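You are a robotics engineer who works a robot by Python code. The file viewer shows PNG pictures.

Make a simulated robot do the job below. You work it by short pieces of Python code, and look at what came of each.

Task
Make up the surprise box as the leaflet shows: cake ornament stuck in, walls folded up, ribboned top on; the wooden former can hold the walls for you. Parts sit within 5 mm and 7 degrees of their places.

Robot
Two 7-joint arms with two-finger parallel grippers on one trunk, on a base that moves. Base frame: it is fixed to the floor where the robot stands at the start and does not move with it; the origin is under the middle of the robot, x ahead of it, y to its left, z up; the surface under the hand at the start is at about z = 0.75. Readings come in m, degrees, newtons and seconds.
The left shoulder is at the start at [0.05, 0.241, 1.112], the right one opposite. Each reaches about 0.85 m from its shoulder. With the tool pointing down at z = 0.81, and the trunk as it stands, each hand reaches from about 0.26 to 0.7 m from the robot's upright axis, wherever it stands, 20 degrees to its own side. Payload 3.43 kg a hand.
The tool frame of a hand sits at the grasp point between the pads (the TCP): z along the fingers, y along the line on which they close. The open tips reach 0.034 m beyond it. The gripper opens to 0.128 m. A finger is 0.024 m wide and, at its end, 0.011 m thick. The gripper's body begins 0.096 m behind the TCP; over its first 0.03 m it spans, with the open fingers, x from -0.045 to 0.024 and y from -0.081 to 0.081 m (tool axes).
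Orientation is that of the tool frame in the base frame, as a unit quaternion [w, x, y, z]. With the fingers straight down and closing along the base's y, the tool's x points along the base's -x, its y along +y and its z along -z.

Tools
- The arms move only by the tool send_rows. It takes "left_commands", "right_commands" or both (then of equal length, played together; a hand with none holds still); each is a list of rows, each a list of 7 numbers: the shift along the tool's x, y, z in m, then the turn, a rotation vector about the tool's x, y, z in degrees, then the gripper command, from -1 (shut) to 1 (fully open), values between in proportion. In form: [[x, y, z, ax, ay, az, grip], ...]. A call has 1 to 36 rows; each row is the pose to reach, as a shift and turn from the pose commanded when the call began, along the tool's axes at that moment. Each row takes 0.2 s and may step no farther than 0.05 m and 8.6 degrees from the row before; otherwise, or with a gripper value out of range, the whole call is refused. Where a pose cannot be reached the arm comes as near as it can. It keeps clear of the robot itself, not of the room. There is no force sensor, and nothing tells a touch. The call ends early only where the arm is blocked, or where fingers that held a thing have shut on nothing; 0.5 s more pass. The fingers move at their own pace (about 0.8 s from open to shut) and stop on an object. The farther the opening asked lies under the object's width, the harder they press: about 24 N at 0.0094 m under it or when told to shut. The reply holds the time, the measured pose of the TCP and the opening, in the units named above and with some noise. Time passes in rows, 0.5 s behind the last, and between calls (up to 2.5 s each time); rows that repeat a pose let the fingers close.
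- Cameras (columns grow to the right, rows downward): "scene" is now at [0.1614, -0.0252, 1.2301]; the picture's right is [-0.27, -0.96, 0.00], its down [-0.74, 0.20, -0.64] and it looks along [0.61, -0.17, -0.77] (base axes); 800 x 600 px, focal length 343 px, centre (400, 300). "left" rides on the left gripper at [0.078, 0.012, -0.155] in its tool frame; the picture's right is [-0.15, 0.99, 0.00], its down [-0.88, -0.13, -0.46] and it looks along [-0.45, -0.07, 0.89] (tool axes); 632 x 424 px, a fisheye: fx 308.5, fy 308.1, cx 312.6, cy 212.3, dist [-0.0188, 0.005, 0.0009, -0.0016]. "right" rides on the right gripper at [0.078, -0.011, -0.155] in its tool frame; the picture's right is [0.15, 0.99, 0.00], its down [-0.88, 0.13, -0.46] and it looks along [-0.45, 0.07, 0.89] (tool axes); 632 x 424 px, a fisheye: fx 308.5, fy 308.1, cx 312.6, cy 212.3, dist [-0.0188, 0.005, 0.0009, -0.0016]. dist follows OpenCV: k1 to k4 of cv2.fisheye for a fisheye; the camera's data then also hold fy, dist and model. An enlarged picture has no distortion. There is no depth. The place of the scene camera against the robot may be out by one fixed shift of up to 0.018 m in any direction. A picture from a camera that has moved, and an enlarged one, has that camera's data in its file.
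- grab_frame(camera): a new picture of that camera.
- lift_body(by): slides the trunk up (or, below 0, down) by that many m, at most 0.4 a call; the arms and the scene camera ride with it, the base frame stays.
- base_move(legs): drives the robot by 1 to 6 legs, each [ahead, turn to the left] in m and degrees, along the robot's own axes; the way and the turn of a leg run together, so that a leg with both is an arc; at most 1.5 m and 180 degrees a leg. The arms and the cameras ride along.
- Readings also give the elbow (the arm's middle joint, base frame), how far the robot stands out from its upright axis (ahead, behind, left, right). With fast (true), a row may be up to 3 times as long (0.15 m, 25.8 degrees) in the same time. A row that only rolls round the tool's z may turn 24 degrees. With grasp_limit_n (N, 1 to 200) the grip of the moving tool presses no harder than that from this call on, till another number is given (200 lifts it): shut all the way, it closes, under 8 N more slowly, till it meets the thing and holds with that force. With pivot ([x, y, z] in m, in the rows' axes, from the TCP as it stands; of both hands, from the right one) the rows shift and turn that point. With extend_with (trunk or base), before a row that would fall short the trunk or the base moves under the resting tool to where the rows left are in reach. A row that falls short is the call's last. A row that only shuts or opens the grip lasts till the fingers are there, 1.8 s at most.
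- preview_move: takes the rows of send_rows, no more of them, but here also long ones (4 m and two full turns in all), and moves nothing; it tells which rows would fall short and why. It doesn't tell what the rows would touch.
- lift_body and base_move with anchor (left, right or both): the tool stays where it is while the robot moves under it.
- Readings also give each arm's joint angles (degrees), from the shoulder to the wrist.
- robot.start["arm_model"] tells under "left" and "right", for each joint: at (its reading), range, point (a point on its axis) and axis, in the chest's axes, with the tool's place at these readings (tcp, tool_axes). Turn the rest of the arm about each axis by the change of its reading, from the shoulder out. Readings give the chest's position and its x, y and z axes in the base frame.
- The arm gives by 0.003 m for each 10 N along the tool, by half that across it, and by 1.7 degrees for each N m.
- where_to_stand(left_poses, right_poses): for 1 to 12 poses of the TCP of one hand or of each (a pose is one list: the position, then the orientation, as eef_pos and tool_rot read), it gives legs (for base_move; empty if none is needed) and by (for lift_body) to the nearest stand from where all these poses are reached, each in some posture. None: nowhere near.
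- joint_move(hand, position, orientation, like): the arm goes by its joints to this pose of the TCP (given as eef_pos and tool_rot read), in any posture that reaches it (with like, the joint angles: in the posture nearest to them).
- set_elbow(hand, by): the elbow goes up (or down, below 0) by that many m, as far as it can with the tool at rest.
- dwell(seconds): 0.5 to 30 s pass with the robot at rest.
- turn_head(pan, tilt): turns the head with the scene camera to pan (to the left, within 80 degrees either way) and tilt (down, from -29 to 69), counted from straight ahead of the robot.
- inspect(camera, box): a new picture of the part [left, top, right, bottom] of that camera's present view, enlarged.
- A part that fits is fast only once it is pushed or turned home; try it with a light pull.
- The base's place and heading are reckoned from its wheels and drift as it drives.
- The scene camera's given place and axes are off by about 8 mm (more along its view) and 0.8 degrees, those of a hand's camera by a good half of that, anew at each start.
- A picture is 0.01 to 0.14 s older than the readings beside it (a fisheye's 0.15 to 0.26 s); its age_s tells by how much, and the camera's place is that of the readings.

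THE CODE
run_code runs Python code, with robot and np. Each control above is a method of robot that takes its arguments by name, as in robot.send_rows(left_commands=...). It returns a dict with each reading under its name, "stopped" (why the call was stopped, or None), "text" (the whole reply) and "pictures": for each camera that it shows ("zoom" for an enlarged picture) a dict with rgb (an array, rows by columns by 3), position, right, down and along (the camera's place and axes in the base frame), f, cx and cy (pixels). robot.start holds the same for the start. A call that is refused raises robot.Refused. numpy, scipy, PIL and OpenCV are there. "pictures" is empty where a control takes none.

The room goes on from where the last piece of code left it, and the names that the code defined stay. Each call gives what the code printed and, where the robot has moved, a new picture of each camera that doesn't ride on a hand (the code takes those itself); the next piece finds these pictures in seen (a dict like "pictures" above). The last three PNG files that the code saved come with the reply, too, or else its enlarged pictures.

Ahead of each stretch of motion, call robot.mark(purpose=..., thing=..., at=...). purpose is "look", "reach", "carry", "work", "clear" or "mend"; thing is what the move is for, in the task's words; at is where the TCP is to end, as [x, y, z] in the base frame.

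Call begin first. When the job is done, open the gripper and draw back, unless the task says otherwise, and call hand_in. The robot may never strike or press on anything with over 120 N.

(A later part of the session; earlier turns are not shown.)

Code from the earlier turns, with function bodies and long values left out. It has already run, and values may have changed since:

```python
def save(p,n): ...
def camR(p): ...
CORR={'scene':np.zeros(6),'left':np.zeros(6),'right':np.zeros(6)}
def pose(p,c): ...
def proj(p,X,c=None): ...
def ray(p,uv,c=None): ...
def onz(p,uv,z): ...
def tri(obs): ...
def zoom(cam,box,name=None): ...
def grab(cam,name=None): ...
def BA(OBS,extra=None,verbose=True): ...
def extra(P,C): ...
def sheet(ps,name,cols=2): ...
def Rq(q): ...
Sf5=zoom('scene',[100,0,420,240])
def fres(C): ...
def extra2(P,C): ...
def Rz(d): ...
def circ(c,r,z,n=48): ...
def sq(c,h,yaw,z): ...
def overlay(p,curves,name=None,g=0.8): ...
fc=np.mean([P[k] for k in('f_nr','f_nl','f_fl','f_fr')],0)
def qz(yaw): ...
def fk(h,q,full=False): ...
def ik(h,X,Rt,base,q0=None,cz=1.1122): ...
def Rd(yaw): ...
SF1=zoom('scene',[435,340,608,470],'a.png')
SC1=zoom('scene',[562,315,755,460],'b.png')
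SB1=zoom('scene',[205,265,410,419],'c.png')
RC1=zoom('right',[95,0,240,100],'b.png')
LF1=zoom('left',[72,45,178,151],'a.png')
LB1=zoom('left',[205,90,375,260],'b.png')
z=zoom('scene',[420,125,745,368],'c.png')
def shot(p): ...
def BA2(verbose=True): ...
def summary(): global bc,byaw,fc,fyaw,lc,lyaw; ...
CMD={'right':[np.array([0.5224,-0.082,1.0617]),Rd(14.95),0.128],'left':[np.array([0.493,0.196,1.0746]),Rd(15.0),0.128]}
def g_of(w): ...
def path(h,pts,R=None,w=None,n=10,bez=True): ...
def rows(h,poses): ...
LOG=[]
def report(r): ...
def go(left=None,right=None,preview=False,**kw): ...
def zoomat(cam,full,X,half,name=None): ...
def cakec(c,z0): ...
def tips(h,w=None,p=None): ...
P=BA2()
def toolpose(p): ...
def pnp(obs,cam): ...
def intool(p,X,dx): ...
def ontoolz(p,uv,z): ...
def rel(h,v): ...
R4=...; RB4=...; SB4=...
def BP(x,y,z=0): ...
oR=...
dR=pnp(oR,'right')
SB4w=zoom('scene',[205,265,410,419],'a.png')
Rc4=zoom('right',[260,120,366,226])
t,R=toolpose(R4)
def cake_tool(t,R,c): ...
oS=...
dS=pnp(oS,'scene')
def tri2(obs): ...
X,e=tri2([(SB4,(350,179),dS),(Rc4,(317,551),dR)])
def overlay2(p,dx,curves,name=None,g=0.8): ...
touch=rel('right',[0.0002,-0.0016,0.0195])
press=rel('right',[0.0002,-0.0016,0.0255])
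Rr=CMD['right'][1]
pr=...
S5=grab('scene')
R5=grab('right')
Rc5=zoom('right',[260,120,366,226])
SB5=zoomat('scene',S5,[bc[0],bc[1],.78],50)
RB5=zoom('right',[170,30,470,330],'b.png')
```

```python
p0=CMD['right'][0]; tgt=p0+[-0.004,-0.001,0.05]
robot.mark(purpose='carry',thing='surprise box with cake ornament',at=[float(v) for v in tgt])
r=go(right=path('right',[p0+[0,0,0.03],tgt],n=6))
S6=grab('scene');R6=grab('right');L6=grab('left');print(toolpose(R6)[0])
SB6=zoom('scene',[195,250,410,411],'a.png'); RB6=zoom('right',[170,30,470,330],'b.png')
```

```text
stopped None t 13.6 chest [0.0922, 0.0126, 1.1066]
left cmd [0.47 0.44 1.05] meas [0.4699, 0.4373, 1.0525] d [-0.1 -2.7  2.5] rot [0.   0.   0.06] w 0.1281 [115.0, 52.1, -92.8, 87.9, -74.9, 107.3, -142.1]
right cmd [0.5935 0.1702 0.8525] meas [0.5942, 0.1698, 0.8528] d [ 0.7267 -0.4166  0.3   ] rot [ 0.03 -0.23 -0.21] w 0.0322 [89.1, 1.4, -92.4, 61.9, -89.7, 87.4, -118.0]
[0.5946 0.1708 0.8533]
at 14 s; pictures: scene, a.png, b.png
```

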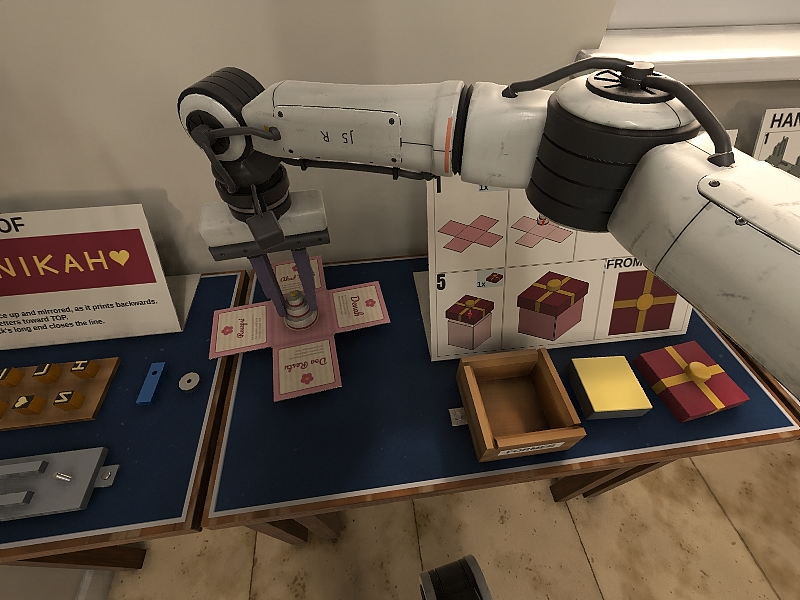

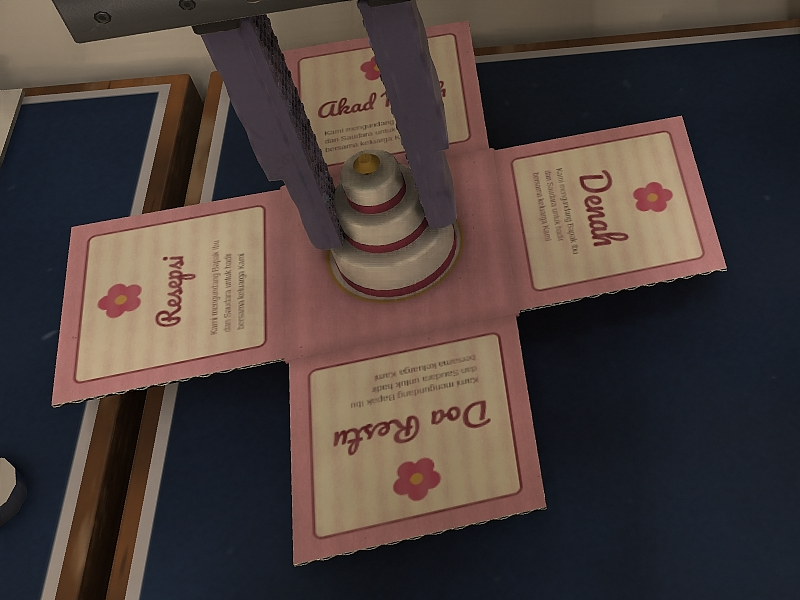

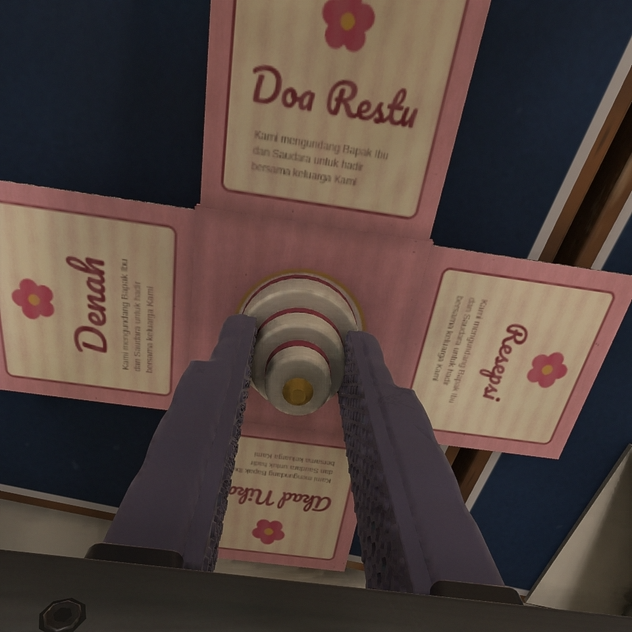

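```python
Z1=z
lp2=[tri([(Z1,(549,437)),(RC1,(250,575))]),tri([(Z1,(645,353)),(RC1,(68,611))]),tri([(SC1,(189,89)),(RC1,(401,547))]),tri([(SF1,(175,51)),(LF1,(495,558))]),tri([(SF1,(11,81)),(LF1,(616,553))])]
Rl=zoom('right',[0,0,130,130]); 
def F(X): return (np.array(X)-[fc[0],fc[1],0])@Rz(fyaw)
def FW(x,y,z): return np.array([fc[0],fc[1],0])+Rz(fyaw)@np.array([x,y,z])
lp2.append(tri([(Z1,(14,62)),(Sf5,(468,312))]))
print(F(lp2))
A=F(lp2); k=np.polyfit(A[:,2],A[:,0],1); print(k,[round(np.polyval(k,zz),4) for zz in (.81,.83,.85,.87)])
oR=[(RB6,P['fl_doa'],(348,21)),(RB6,P['fl_den'],(34,299)),(RB6,P['fl_re'],(547,369)),(RB6,P['fl_ak'],(268,531)),(RB6,P['b_re_f'],(558,459)),(RB6,P['b_ak_l'],(345,571)),(RB6,BP(-.045,.0455),(433,240)),(RB6,BP(-.045,-.0455),(196,204))]
oR=[(RB5,X,uv) for _,X,uv in oR]
dR=pnp(oR,'right'); BT=intool(R5,bc,dR); print('blank centre in tool',BT,'x axis',intool(R5,BP(.1,0),dR)-BT)
pr=path('right',[FW(0.085,0.245,0.885),FW(0.005,0.165,0.91),FW(-0.012,0.07,0.915),FW(0,0,0.912)],Rd(fyaw),n=16,bez=False)
for p,R,w in pr:
    pts=np.array([[a,b,0.0565] for a in np.linspace(-.1295,.1295,40) for b in (-.0435,0,.0435)]); pts=np.r_[pts,pts[:,[1,0,2]]]
    Q=F(pts@R.T+p); d=np.maximum(np.polyval(k,Q[:,2])-Q[:,0],Q[:,1]-0.095); print(F(p),round(d.min(),4))
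go(right=pr,preview=True);
```

```text
[[ 0.1163 -0.2415  0.8149]
 [ 0.1426 -0.2958  0.8562]
 [ 0.0924 -0.1939  0.7653]
 [ 0.0932  0.0275  0.7678]
 [ 0.0951  0.0827  0.7541]
 [ 0.2784  0.0805  0.9964]]
[ 0.7741 -0.5029] [np.float64(0.1241), np.float64(0.1396), np.float64(0.1551), np.float64(0.1706)]
pnp [ 0.4511  0.6399 -0.8731] [ 0.0644  0.0194 -0.0364] rms 0.7503420047401868
blank centre in tool [-0.0012  0.0012  0.0566] x axis [-0.1 -0.  -0. ]
[0.1639 0.2796 0.8541] 0.0509
[0.153  0.2765 0.8586] 0.048
[0.1363 0.2709 0.8654] 0.0425
[0.1152 0.2619 0.8738] 0.038
[0.091  0.2488 0.8829] 0.0287
[0.0649 0.2317 0.8916] 0.025
[0.0382 0.2113 0.8998] 0.0593
[0.0145 0.1857 0.9069] 0.0525
[0.0022 0.1527 0.9111] 0.025
[-0.0045  0.1189  0.9135] 0.034
[-0.0097  0.087   0.9148] 0.0406
[-0.0126  0.0582  0.9149] 0.0439
[-0.0096  0.0339  0.9142] 0.0407
[-0.0049  0.0157  0.9132] 0.0354
[-0.0013  0.0041  0.9123] 0.0314
[-0.    -0.     0.912] 0.0299
every row is in reach
at 14 s; pictures: scene, 093_zoom.png
```

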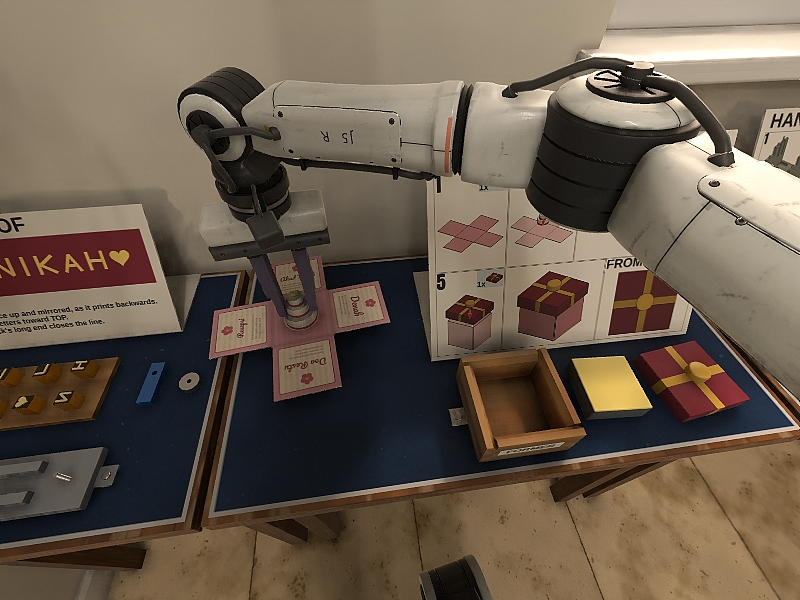

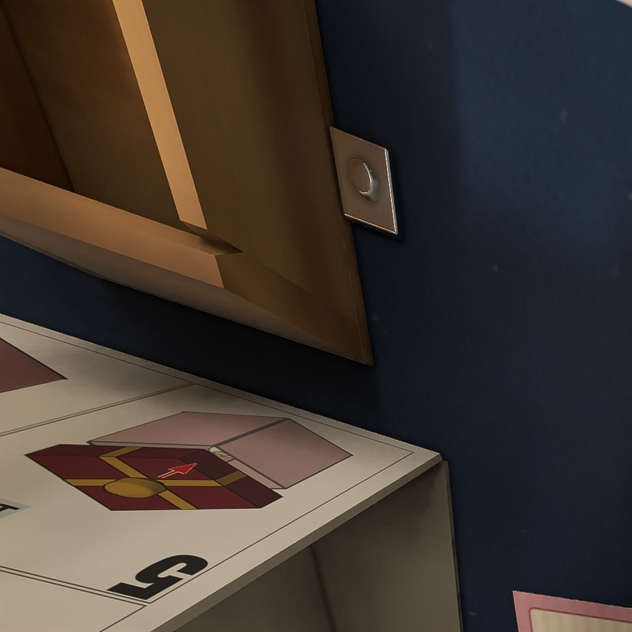

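```python
pr=path('right',[FW(0.085,0.245,0.885),FW(0.002,0.165,0.91),FW(-0.012,0.07,0.912),FW(-0.002,-0.002,0.903)],Rd(fyaw),n=16,bez=False)
robot.mark(purpose='carry',thing='surprise box with cake ornament',at=[float(v) for v in pr[-1][0]])
r=go(right=pr)
S7=grab('scene');R7=grab('right');L7=grab('left');print(toolpose(R7)[0])
SB7=zoomat('scene',S7,FW(0,0,.82),85,'a.png'); RB7=zoom('right',[190,40,440,290],'b.png'); LB7=zoomat('left',L7,FW(0,0,.82),55,'c.png')
```

```text
stopped None t 17.1 chest [0.0923, 0.0124, 1.1119]
left cmd [0.47 0.44 1.05] meas [0.4698, 0.4375, 1.0524] d [-0.2 -2.5  2.4] rot [0.   0.   0.06] w 0.1281 [114.6, 52.3, -92.9, 88.3, -75.1, 106.9, -142.1]
right cmd [ 0.4592 -0.1308  0.903 ] meas [0.4605, -0.1305, 0.902] d [ 1.2561  0.3128 -1.    ] rot [-0.13  0.22 -0.2 ] w 0.0322 [93.9, 63.6, -88.1, 134.9, -84.9, 92.8, -100.4]
[ 0.4613 -0.1309  0.9035]
at 17 s; pictures: scene, a.png, b.png, c.png
```

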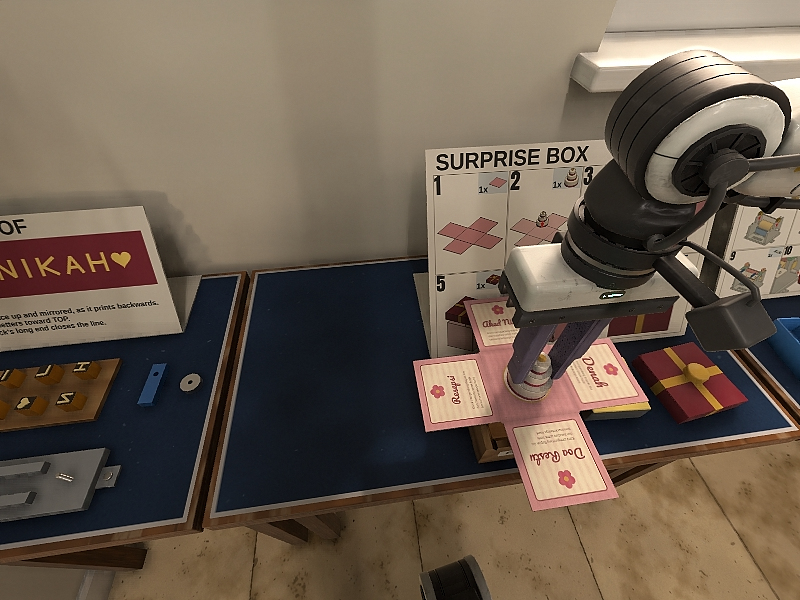

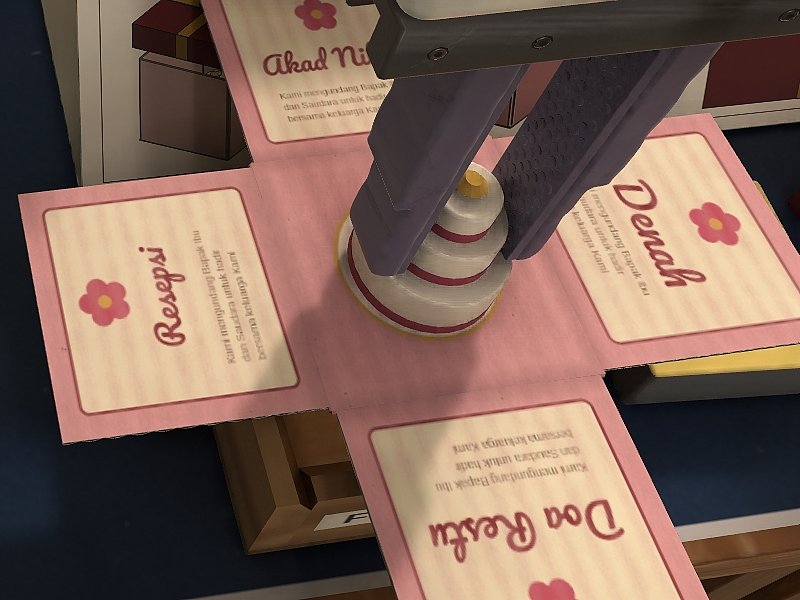

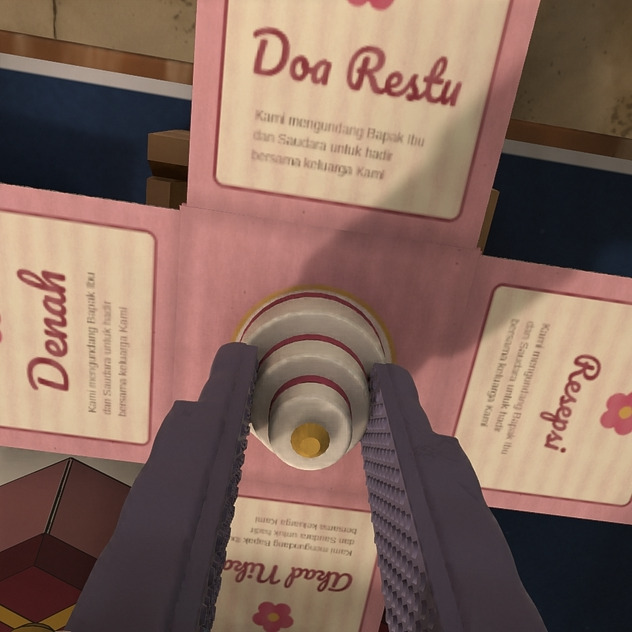

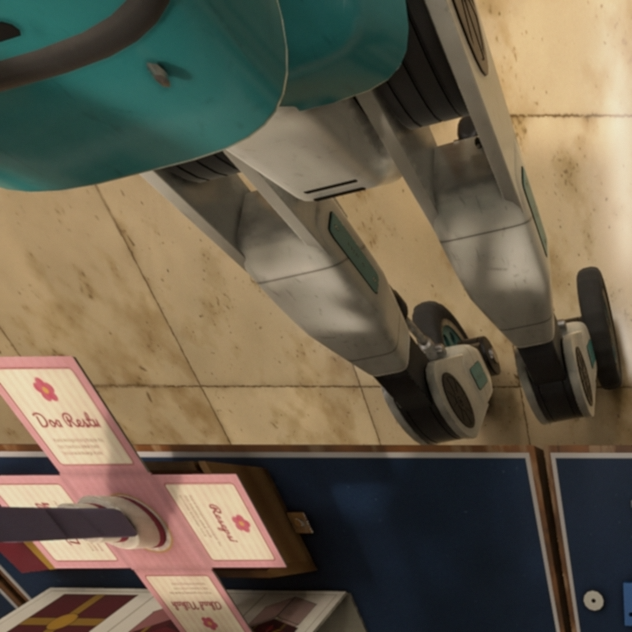

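```python
RL7=zoom('right',[40,20,240,170]); RN7=zoom('right',[230,40,400,170])
print({k:proj(RL7,P[k]).round(1).tolist() for k in P if k[:3] in('lid','st_')})
print({k:proj(RN7,P[k]).round(1).tolist() for k in P if k[:2] in('f_',)})
print({k:proj(SB7,P[k]).round(1).tolist() for k in P if k[:2] in('f_',)})
print('near corners in tool',ontoolz(RB7,(149,132),.9035-.8086),ontoolz(RB7,(499,191),.9035-.8086))
sheet([RL7,RN7],'a.png')
t,R=toolpose(R7)
def blank_c(t,R,c):
    a,b=.1295,.0435; q=np.array([[a,b],[a,-b],[b,-b],[b,-a],[-b,-a],[-b,-b],[-a,-b],[-a,b],[-b,b],[-b,a],[b,a],[b,b],[a,b]]); return [(np.c_[q,np.zeros(len(q))]+c)@R.T+t]
cur=blank_c(t,R,BT)+[sq(fc,.0603,fyaw,.8086),sq(fc,.0603,fyaw,.7515)]
overlay(SB7,cur,'b.png');overlay(RB7,cur,'c.png');
```

```text
{'st_nr': [421.4, 408.2], 'st_nl': [570.8, 440.8], 'st_fl': [565.9, 571.5], 'st_fr': [434.6, 546.0], 'lid_nl': [329.1, 359.5], 'lid_nr': [139.3, 355.1], 'lid_fl': [389.3, 539.8], 'lid_fr': [230.4, 535.8], 'lid_nl_b': [360.1, 360.0]}
{'f_nr': [82.2, 225.5], 'f_nl': [621.5, 310.1], 'f_fl': [498.4, 765.3], 'f_fr': [66.7, 710.6], 'f_nl_b': [561.8, 288.8], 'f_nr_b': [127.5, 220.6], 'f_floor_fr': [147.7, 600.1]}
{'f_nr': [627.7, 458.9], 'f_nl': [278.4, 508.4], 'f_fl': [187.3, 186.9], 'f_fr': [482.6, 152.0], 'f_nl_b': [248.4, 556.0], 'f_nr_b': [561.9, 510.1], 'f_floor_fr': [424.9, 249.4]}
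near corners in tool [ 0.0595 -0.0623  0.0949] [0.0583 0.0581 0.0949]
at 17 s; pictures: a.png, b.png, c.png
```

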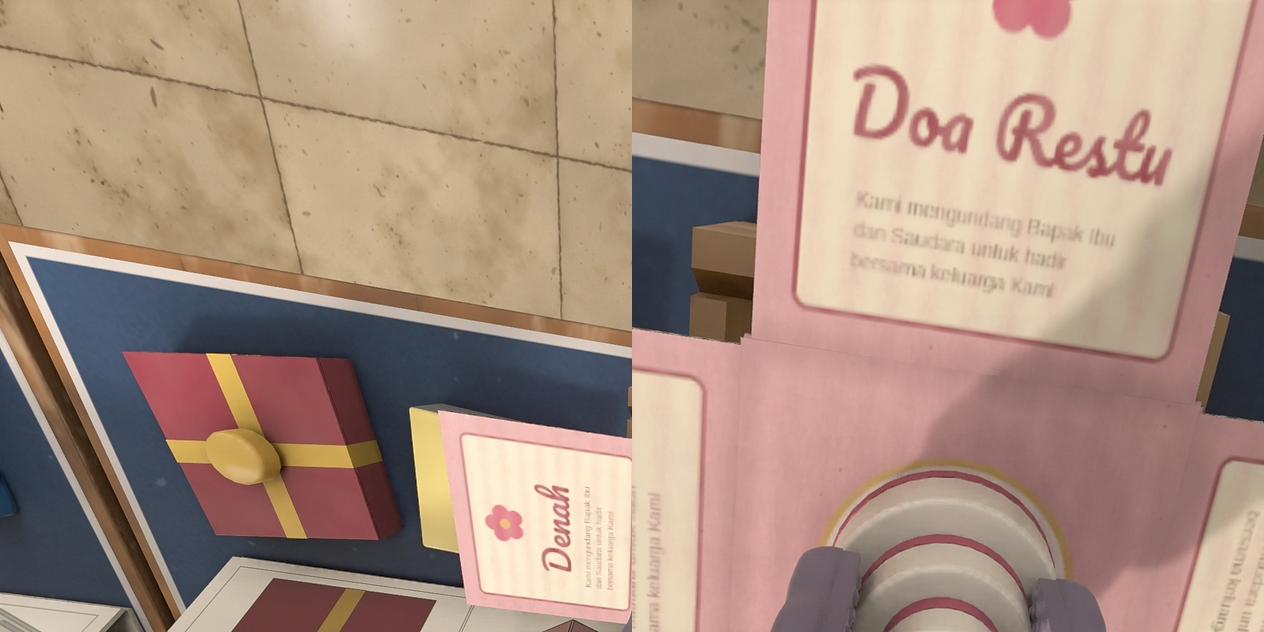

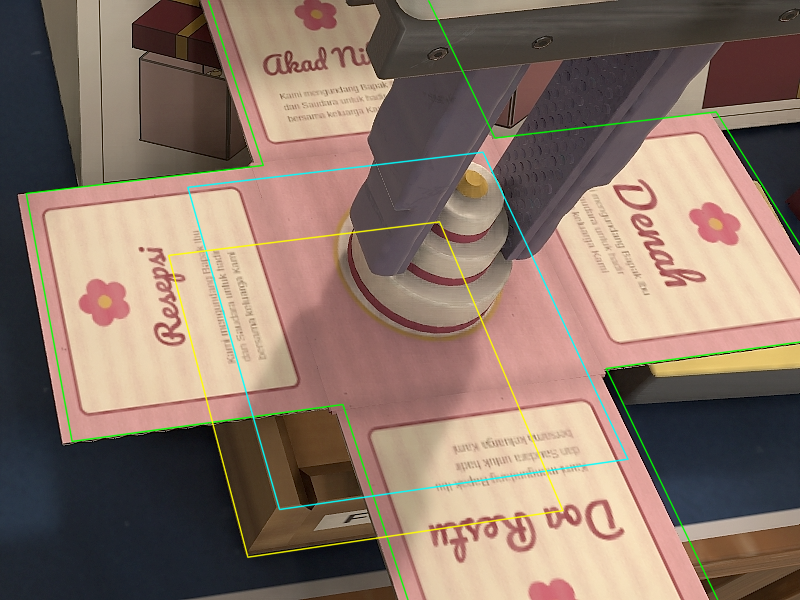

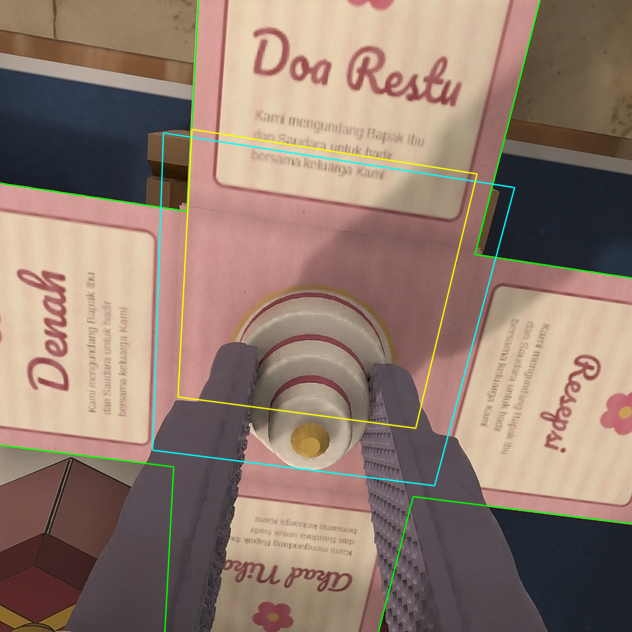

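```python
r=robot.dwell(seconds=0.5); report(r)
S7=grab('scene');R7=grab('right');L7=grab('left');print(toolpose(R7)[0],R7['age_s'])
SB7=zoomat('scene',S7,FW(0,0,.82),85); RB7=zoom('right',[190,40,440,290])
RL7=zoom('right',[40,20,240,170]); RN7=zoom('right',[230,40,400,170])
print({k:proj(RL7,P[k]).round(1).tolist() for k in P if k[:3] in('lid','st_')})
print({k:proj(RN7,P[k]).round(1).tolist() for k in P if k[:2] in('f_',)})
sheet([RL7,RN7],'a.png')
t,R=toolpose(R7)
cur=blank_c(t,R,BT)+[sq(fc,.0603,fyaw,.8086),sq(fc,.0603,fyaw,.7515)]
overlay(SB7,cur,'b.png');overlay(RB7,cur,'c.png');
```

```text
stopped None t 17.6 chest [0.0923, 0.0124, 1.1118]
left cmd [0.47 0.44 1.05] meas [0.4699, 0.4374, 1.0524] d [-0.1 -2.6  2.4] rot [0.   0.   0.06] w 0.1281 [114.6, 52.3, -92.9, 88.3, -75.1, 106.9, -142.1]
right cmd [ 0.4592 -0.1308  0.903 ] meas [0.4604, -0.1304, 0.902] d [ 1.1561  0.4128 -1.    ] rot [-0.13  0.22 -0.2 ] w 0.0322 [93.9, 63.6, -88.1, 134.9, -84.9, 92.8, -100.3]
[ 0.4612 -0.1307  0.9035] 0.219
{'st_nr': [421.5, 408.5], 'st_nl': [570.8, 441.0], 'st_fl': [566.0, 571.7], 'st_fr': [434.7, 546.1], 'lid_nl': [329.5, 359.8], 'lid_nr': [140.1, 355.4], 'lid_fl': [389.5, 539.9], 'lid_fr': [230.9, 535.9], 'lid_nl_b': [360.4, 360.3]}
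{'f_nr': [82.0, 226.0], 'f_nl': [621.2, 310.5], 'f_fl': [498.2, 765.7], 'f_fr': [66.5, 710.9], 'f_nl_b': [561.7, 289.2], 'f_nr_b': [127.5, 221.0], 'f_floor_fr': [147.7, 600.4]}
at 18 s; pictures: scene, a.png, b.png, c.png
```

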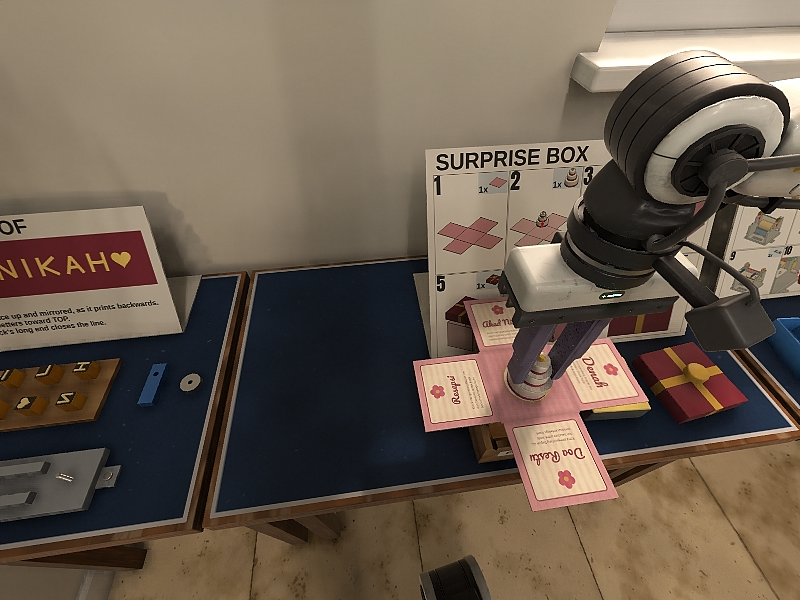

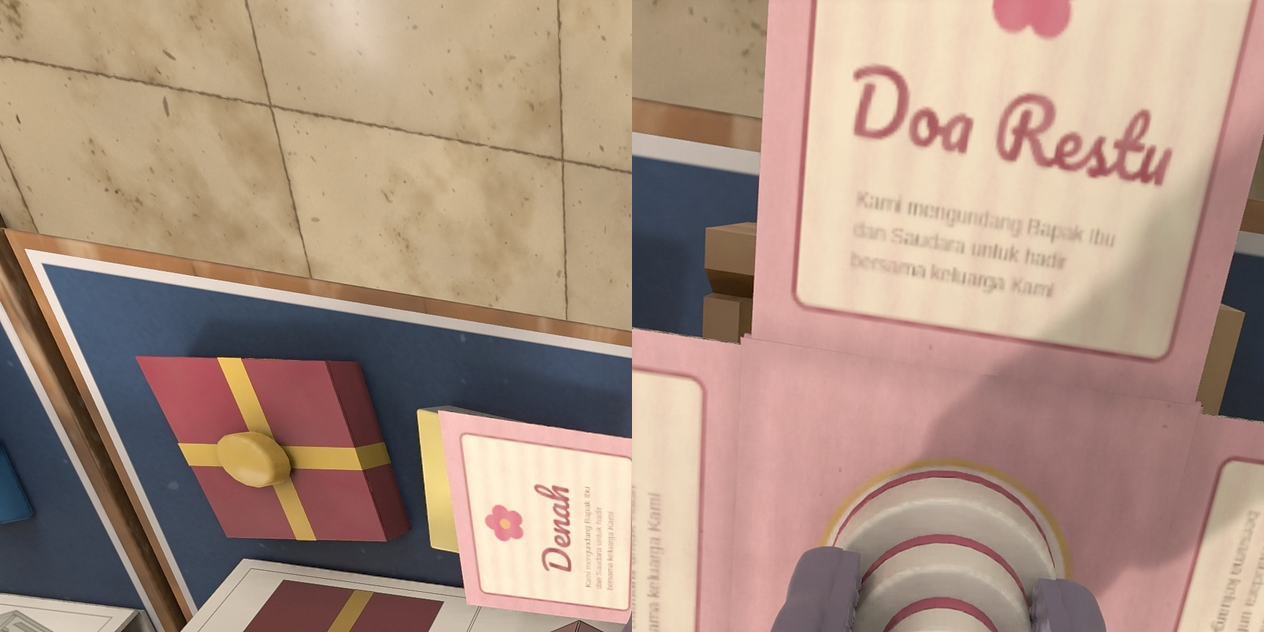

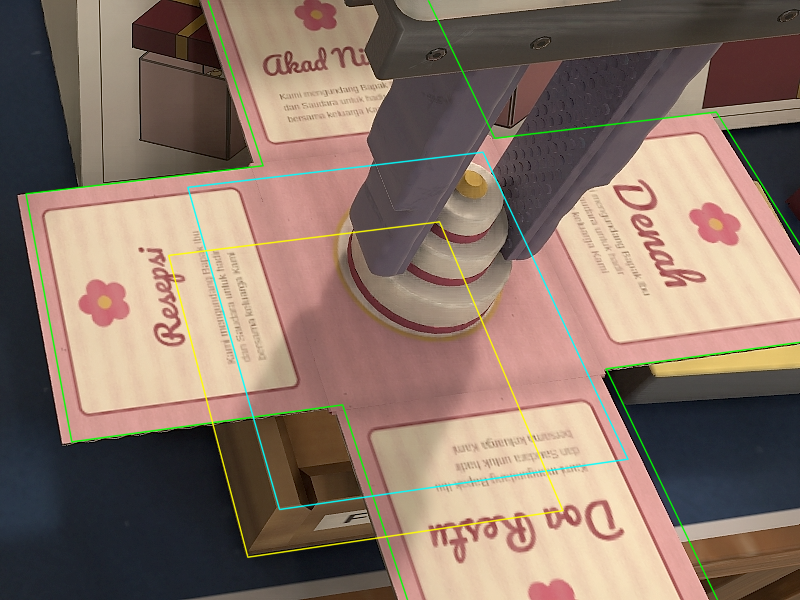

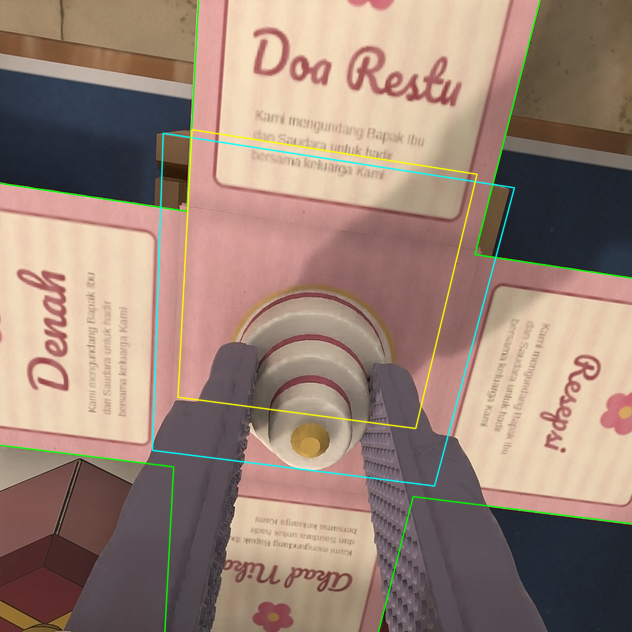

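```python
o7=[(RN7,P['f_nr'],(74,228)),(RN7,P['f_nl'],(613,311)),(RL7,P['st_nr'],(417,409)),(RL7,P['st_fr'],(430,547)),(RL7,P['lid_nl'],(326,361)),(RL7,P['lid_nr'],(135,356)),(RL7,P['lid_fl'],(387,541)),(RL7,P['lid_fr'],(226,538)),(RL7,P['lid_nl_b'],(357,362))]
d7=pnp(o7,'right')
FT=intool(R7,fc,d7); print('former top centre in tool',FT,'floor',intool(R7,FW(0,0,.7565),d7),'x',intool(R7,FW(.1,0,fc[2]),d7)-FT,'y',intool(R7,FW(0,.1,fc[2]),d7)-FT,'blank',BT)
print('lid in tool',intool(R7,lc,d7))
print('blank from scene',[F(onz(SB7,uv,.9035-.0566)) for uv in ((18,195),(63,443),(104,302),(714,224),(709,114),(315,14))], F(onz(SB7,(278,508),.8086)))
```

```text
pnp [ 1.1747 -0.0349  0.1109] [0.0689 0.1107 0.1018] rms 0.6169983933028684
former top centre in tool [-0.0008  0.0009  0.0947] floor [-0.0009  0.0011  0.1468] x [-0.1     0.0003 -0.0004] y [ 0.0003  0.1    -0.0002] blank [-0.0012  0.0012  0.0566]
lid in tool [-0.0075 -0.2696  0.1296]
blank from scene [array([0.0441, 0.131 , 0.8469]), array([-0.0425,  0.1311,  0.8469]), array([0.0009, 0.1093, 0.8469]), array([ 0.0011, -0.1061,  0.8469]), array([ 0.0439, -0.1281,  0.8469]), array([0.1085, 0.002 , 0.8469])] [-0.0599  0.0606  0.8086]
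at 18 s; pictures: none, as the robot has not moved
```

```python
H7=CMD['right'][0].copy(); R7c=CMD['right'][1].copy(); Rn=Rd(fyaw+0.15)
def dn(d): return H7+R7c@np.array([0.0005,-0.0006,d])
robot.mark(purpose='work',thing='box walls',at=[float(v) for v in dn(0.0885)])
pr=[(dn(d),Rn,0) for d in (0.004,0.012,0.021,0.029,0.034,0.037,0.040,0.043,0.046,0.048)]
r=go(right=pr)
S8=grab('scene');R8=grab('right');L8=grab('left');print(toolpose(R8)[0])
SB8=zoomat('scene',S8,FW(0,0,.82),85,'a.png'); RB8=zoom('right',[160,20,470,330],'b.png')
```

```text
stopped None t 19.7 chest [0.0912, 0.013, 1.1113]
left cmd [0.47 0.44 1.05] meas [0.4674, 0.4379, 1.0521] d [-2.6 -2.1  2.1] rot [-0.1  -0.13  0.06] w 0.1281 [114.6, 52.3, -92.9, 88.4, -75.1, 106.8, -142.0]
right cmd [ 0.4588 -0.1315  0.855 ] meas [0.4605, -0.1308, 0.8654] d [ 1.6797  0.669  10.4   ] rot [-0.32 -0.36 -0.46] w 0.0322 [88.5, 63.9, -91.1, 135.3, -92.5, 89.0, -100.3]
[ 0.46   -0.131   0.8644]
at 20 s; pictures: scene, a.png, b.png
```

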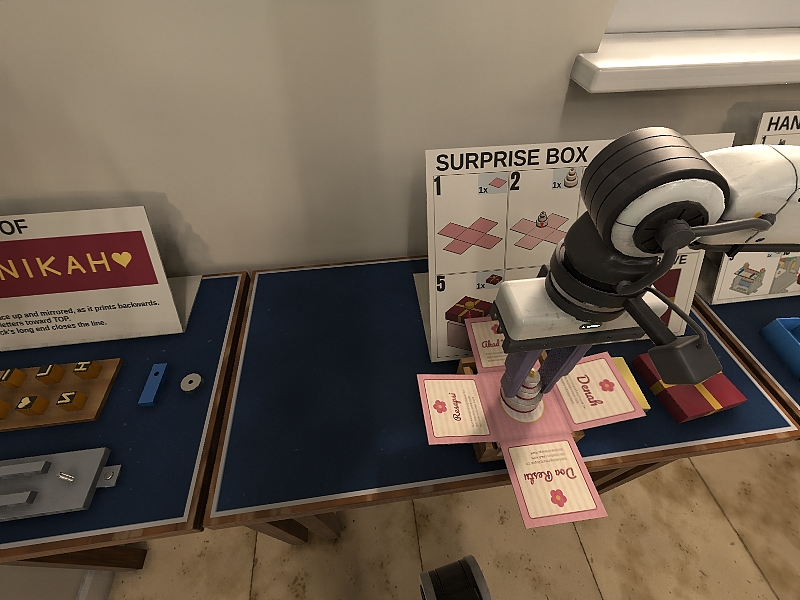

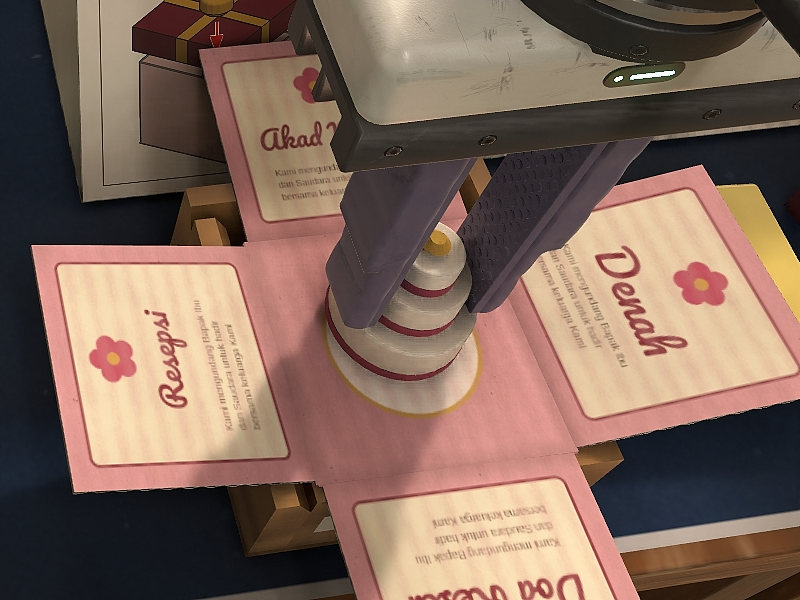

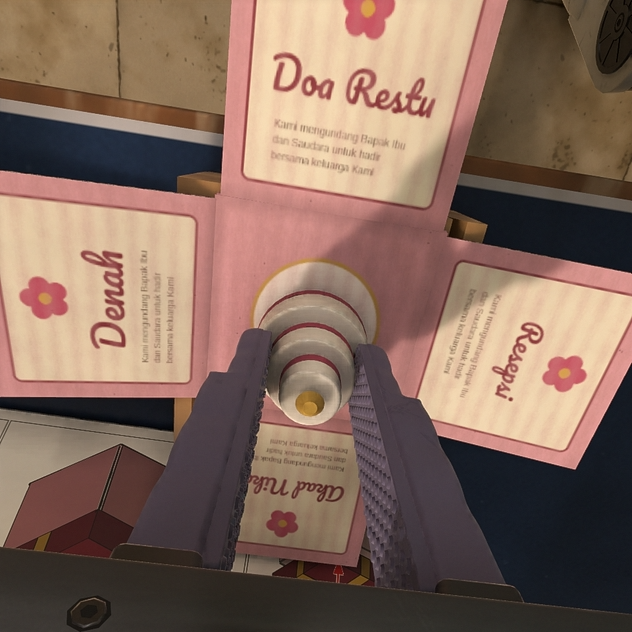

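```python
a=zoom('scene',[445,290,565,380],'a.png'); b=zoom('right',[240,230,360,350],'b.png'); c=zoom('left',[0,70,100,170],'c.png')
SA8,RA8,LA8=a,b,c
```

```text
at 20 s; pictures: a.png, b.png, c.png
```

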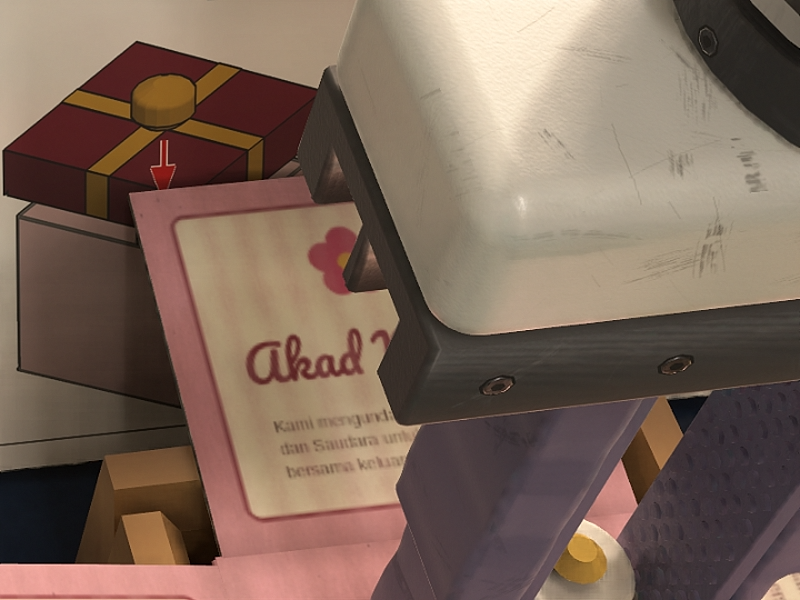

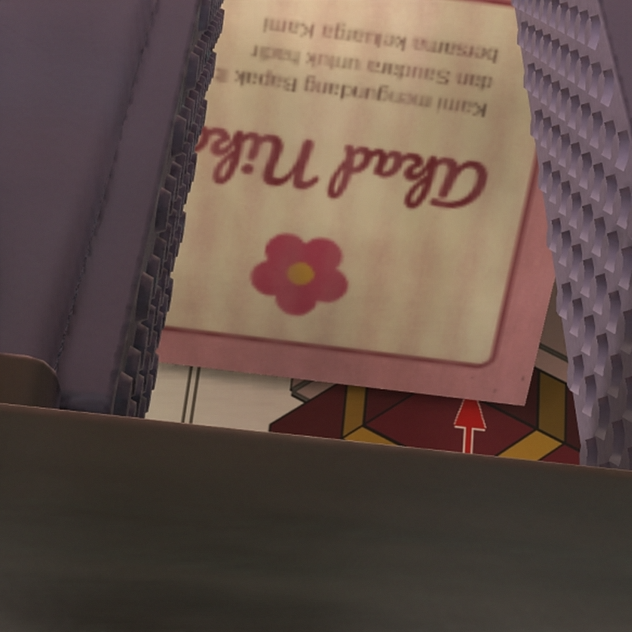

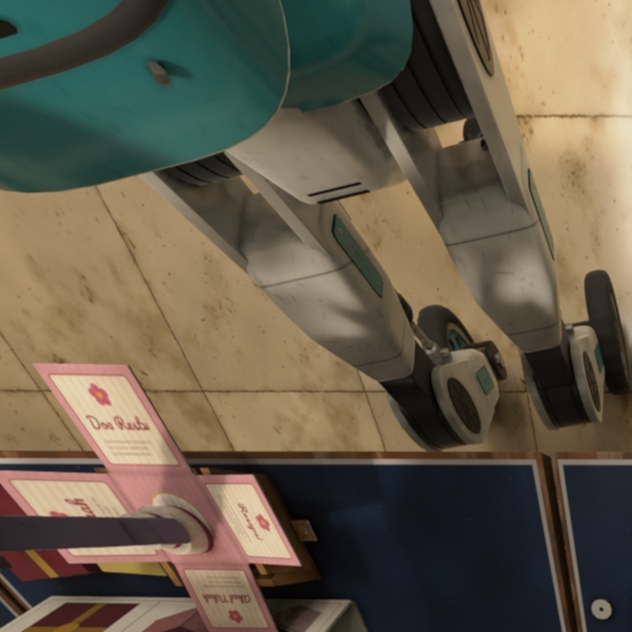

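```python
d8=pnp([(RB8,P['f_nr'],(178,176)),(RB8,P['f_nl'],(487,224))],'right')
s8=pnp([(SB8,P['f_nr'],(625,458)),(SB8,P['f_nl'],(277,506)),(SB8,P['f_fl'],(186,186)),(SB8,P['f_nl_b'],(247,555))],'scene')
Z=np.zeros(6)
for nm,o in {'ak_l':[(SB8,(199,48),s8),(RA8,(525,404),d8)],'fl_re':[(SB8,(113,359),s8),(RB8,(563,373),d8)],'fl_den':[(SB8,(701,284),s8),(RB8,(44,298),d8)],'fl_doa':[(LA8,(100,394),Z),(RB8,(368,8),d8)],'re_f':[(SB8,(31,245),s8),(RB8,(574,469),d8)],'base nl':[(SB8,(316,485),s8),(RB8,(448,235),d8)],'base nr':[(SB8,(578,451),s8),(RB8,(215,193),d8)],'cake':[(SB8,(441,236),s8),(RB8,(310,407),d8)],'arrow':[(SA8,(176,168),s8),(RA8,(453,427),d8)]}.items():
    X,e=tri2(o); print(nm,F(X),e)
print('base fl',[F(onz(SB8,(243,243),z)) for z in(.804,.807,.81)])
Rc8=zoom('right',[260,120,366,226]); sheet([Rc5,Rc8],'a.png')
Sc8=zoom('scene',[465,365,585,455],'b.png')
for k in (-3,-2,-1): print(LOG[k][0]['text'])
```

```text
pnp [ 0.8478  0.9824 -1.3195] [-0.0145  0.0303  0.0254] rms 0.4212969440730056
pnp [0.2536 0.8624 0.1489] [-0.0555  0.0104 -0.0374] rms 0.38538843286131313
ak_l [0.119  0.0413 0.8177] [0.16, 0.16]
fl_re [-0.0088  0.1056  0.822 ] [0.51, 0.51]
fl_den [-0.0092 -0.11    0.8202] [0.02, 0.02]
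fl_doa [-0.1177  0.0006  0.8141] [0.43, 0.43]
re_f [0.0352 0.1267 0.8257] [0.44, 0.44]
base nl [-0.0548  0.0459  0.8092] [0.65, 0.65]
base nr [-0.0561 -0.0463  0.8074] [0.18, 0.18]
cake [-0.0004 -0.0009  0.8668] [0.14, 0.14]
arrow [0.1238 0.0294 0.8191] [1.19, 1.19]
base fl [array([0.0374, 0.0436, 0.804 ]), array([0.0359, 0.0446, 0.807 ]), array([0.0345, 0.0455, 0.81  ])]
t: 13.6
left_eef_pos: [0.4699, 0.4373, 1.0525]
left_tool_rot: [0.0, -0.131, 0.991, 0.0]
left_width: 0.1281
left_joint angles: [115.0, 52.1, -92.8, 87.9, -74.9, 107.3, -142.1]
left_elbow: [0.1978, 0.5316, 1.1968]
right_eef_pos: [0.5942, 0.1698, 0.8528]
right_tool_rot: [0.002, -0.117, 0.993, 0.0]
right_width: 0.0322
right_joint angles: [89.1, 1.4, -92.4, 61.9, -89.7, 87.4, -118.0]
right_elbow: [0.4986, -0.1142, 1.1011]
right joints allow a turn about the tool's z of: [290.0, -50.0]
trunk travel left (down, up): [-0.283, 0.118]
robot x, y, heading: [0.0939, 0.0122, 15.2]
stands out: [0.572, 0.28, 0.536, 0.295]
chest position: [0.0922, 0.0126, 1.1066]
chest axes: [[0.966, 0.2587, 0.0], [-0.2587, 0.966, 0.0001], [0.0, -0.0001, 1.0]]
head pan, tilt: [-15.4, 50.4]
t: 17.1
left_eef_pos: [0.4698, 0.4375, 1.0524]
left_tool_rot: [0.0, -0.131, 0.991, 0.0]
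left_width: 0.1281
left_joint angles: [114.6, 52.3, -92.9, 88.3, -75.1, 106.9, -142.1]
left_elbow: [0.1999, 0.5348, 1.1954]
right_eef_pos: [0.4605, -0.1305, 0.902]
right_tool_rot: [-0.002, -0.059, 0.998, -0.001]
right_width: 0.0322
right_joint angles: [93.9, 63.6, -88.1, 134.9, -84.9, 92.8, -100.4]
right_elbow: [0.4221, -0.4264, 1.1222]
right joints allow a turn about the tool's z of: [270.0, -70.0]
trunk travel left (down, up): [-0.283, 0.118]
robot x, y, heading: [0.0939, 0.0122, 15.2]
stands out: [0.522, 0.28, 0.537, 0.568]
chest position: [0.0923, 0.0124, 1.1119]
chest axes: [[0.966, 0.2587, 0.0], [-0.2587, 0.966, 0.0], [0.0, 0.0, 1.0]]
head pan, tilt: [-15.4, 50.4]
t: 19.7
left_eef_pos: [0.4674, 0.4379, 1.0521]
left_tool_rot: [0.001, -0.131, 0.991, -0.001]
left_width: 0.1281
left_joint angles: [114.6, 52.3, -92.9, 88.4, -75.1, 106.8, -142.0]
left_elbow: [0.1966, 0.5325, 1.197]
right_eef_pos: [0.4605, -0.1308, 0.8654]
right_tool_rot: [0.003, -0.058, 0.998, -0.003]
right_width: 0.0322
right_joint angles: [88.5, 63.9, -91.1, 135.3, -92.5, 89.0, -100.3]
right_elbow: [0.4188, -0.4289, 1.1094]
right joints allow a turn about the tool's z of: [270.0, -70.0]
trunk travel left (down, up): [-0.283, 0.118]
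robot x, y, heading: [0.0939, 0.0122, 15.2]
stands out: [0.521, 0.28, 0.538, 0.567]
chest position: [0.0912, 0.013, 1.1113]
chest axes: [[0.966, 0.2586, 0.0014], [-0.2586, 0.966, -0.0008], [-0.0016, 0.0004, 1.0]]
head pan, tilt: [-15.4, 50.4]
at 20 s; pictures: a.png, b.png
```

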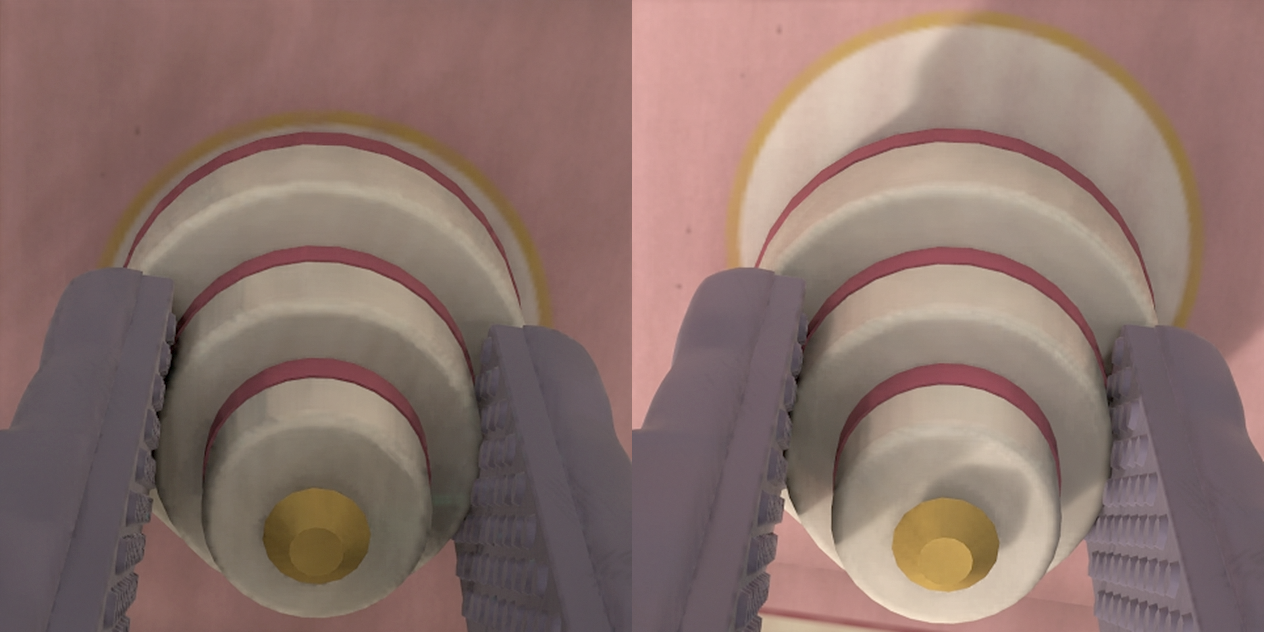

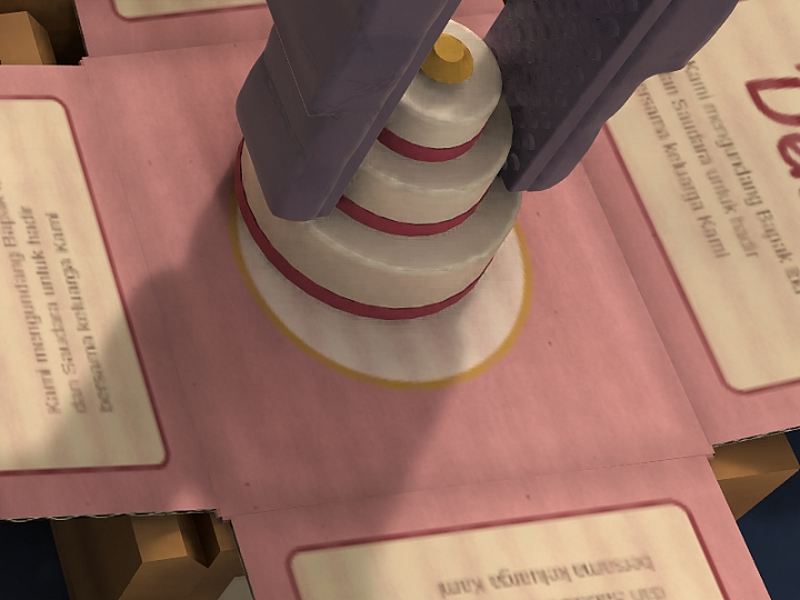

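```python
p0=CMD['right'][0].copy(); ex=Rz(fyaw)@[1,0,0]; ey=Rz(fyaw)@[0,1,0]; ez=np.array([0,0,1.])
pr=[(p0+ex*dx_+ez*dz,Rn,0) for dx_,dz in ((0,.003),(0,.007),(0,.011),(0,.016),(-.002,.023),(-.006,.029),(-.009,.032),(-.0095,.0325))]
robot.mark(purpose='mend',thing='cake ornament',at=[float(v) for v in pr[-1][0]])
r=go(right=pr); r=robot.dwell(seconds=0.5)
S9=grab('scene');R9=grab('right');print(toolpose(R9)[0])
SB9=zoomat('scene',S9,FW(-0.01,0,.82),100,'a.png'); RB9=zoom('right',[160,20,470,330],'b.png'); LA9=zoom('left',[0,105,80,185],'c.png')
```

```text
stopped None t 21.8 chest [0.0916, 0.0129, 1.1113]
left cmd [0.47 0.44 1.05] meas [0.4691, 0.4385, 1.0528] d [-0.9 -1.5  2.8] rot [0.   0.   0.06] w 0.1281 [114.7, 52.3, -92.9, 88.3, -75.1, 106.9, -142.1]
right cmd [ 0.4494 -0.1326  0.8875] meas [0.4506, -0.1332, 0.8871] d [ 1.2095 -0.579  -0.4   ] rot [-0.12  0.11 -0.46] w 0.0322 [91.0, 64.7, -88.3, 137.4, -87.7, 91.6, -99.0]
[ 0.4503 -0.133   0.8872]
at 22 s; pictures: scene, a.png, b.png, c.png
```

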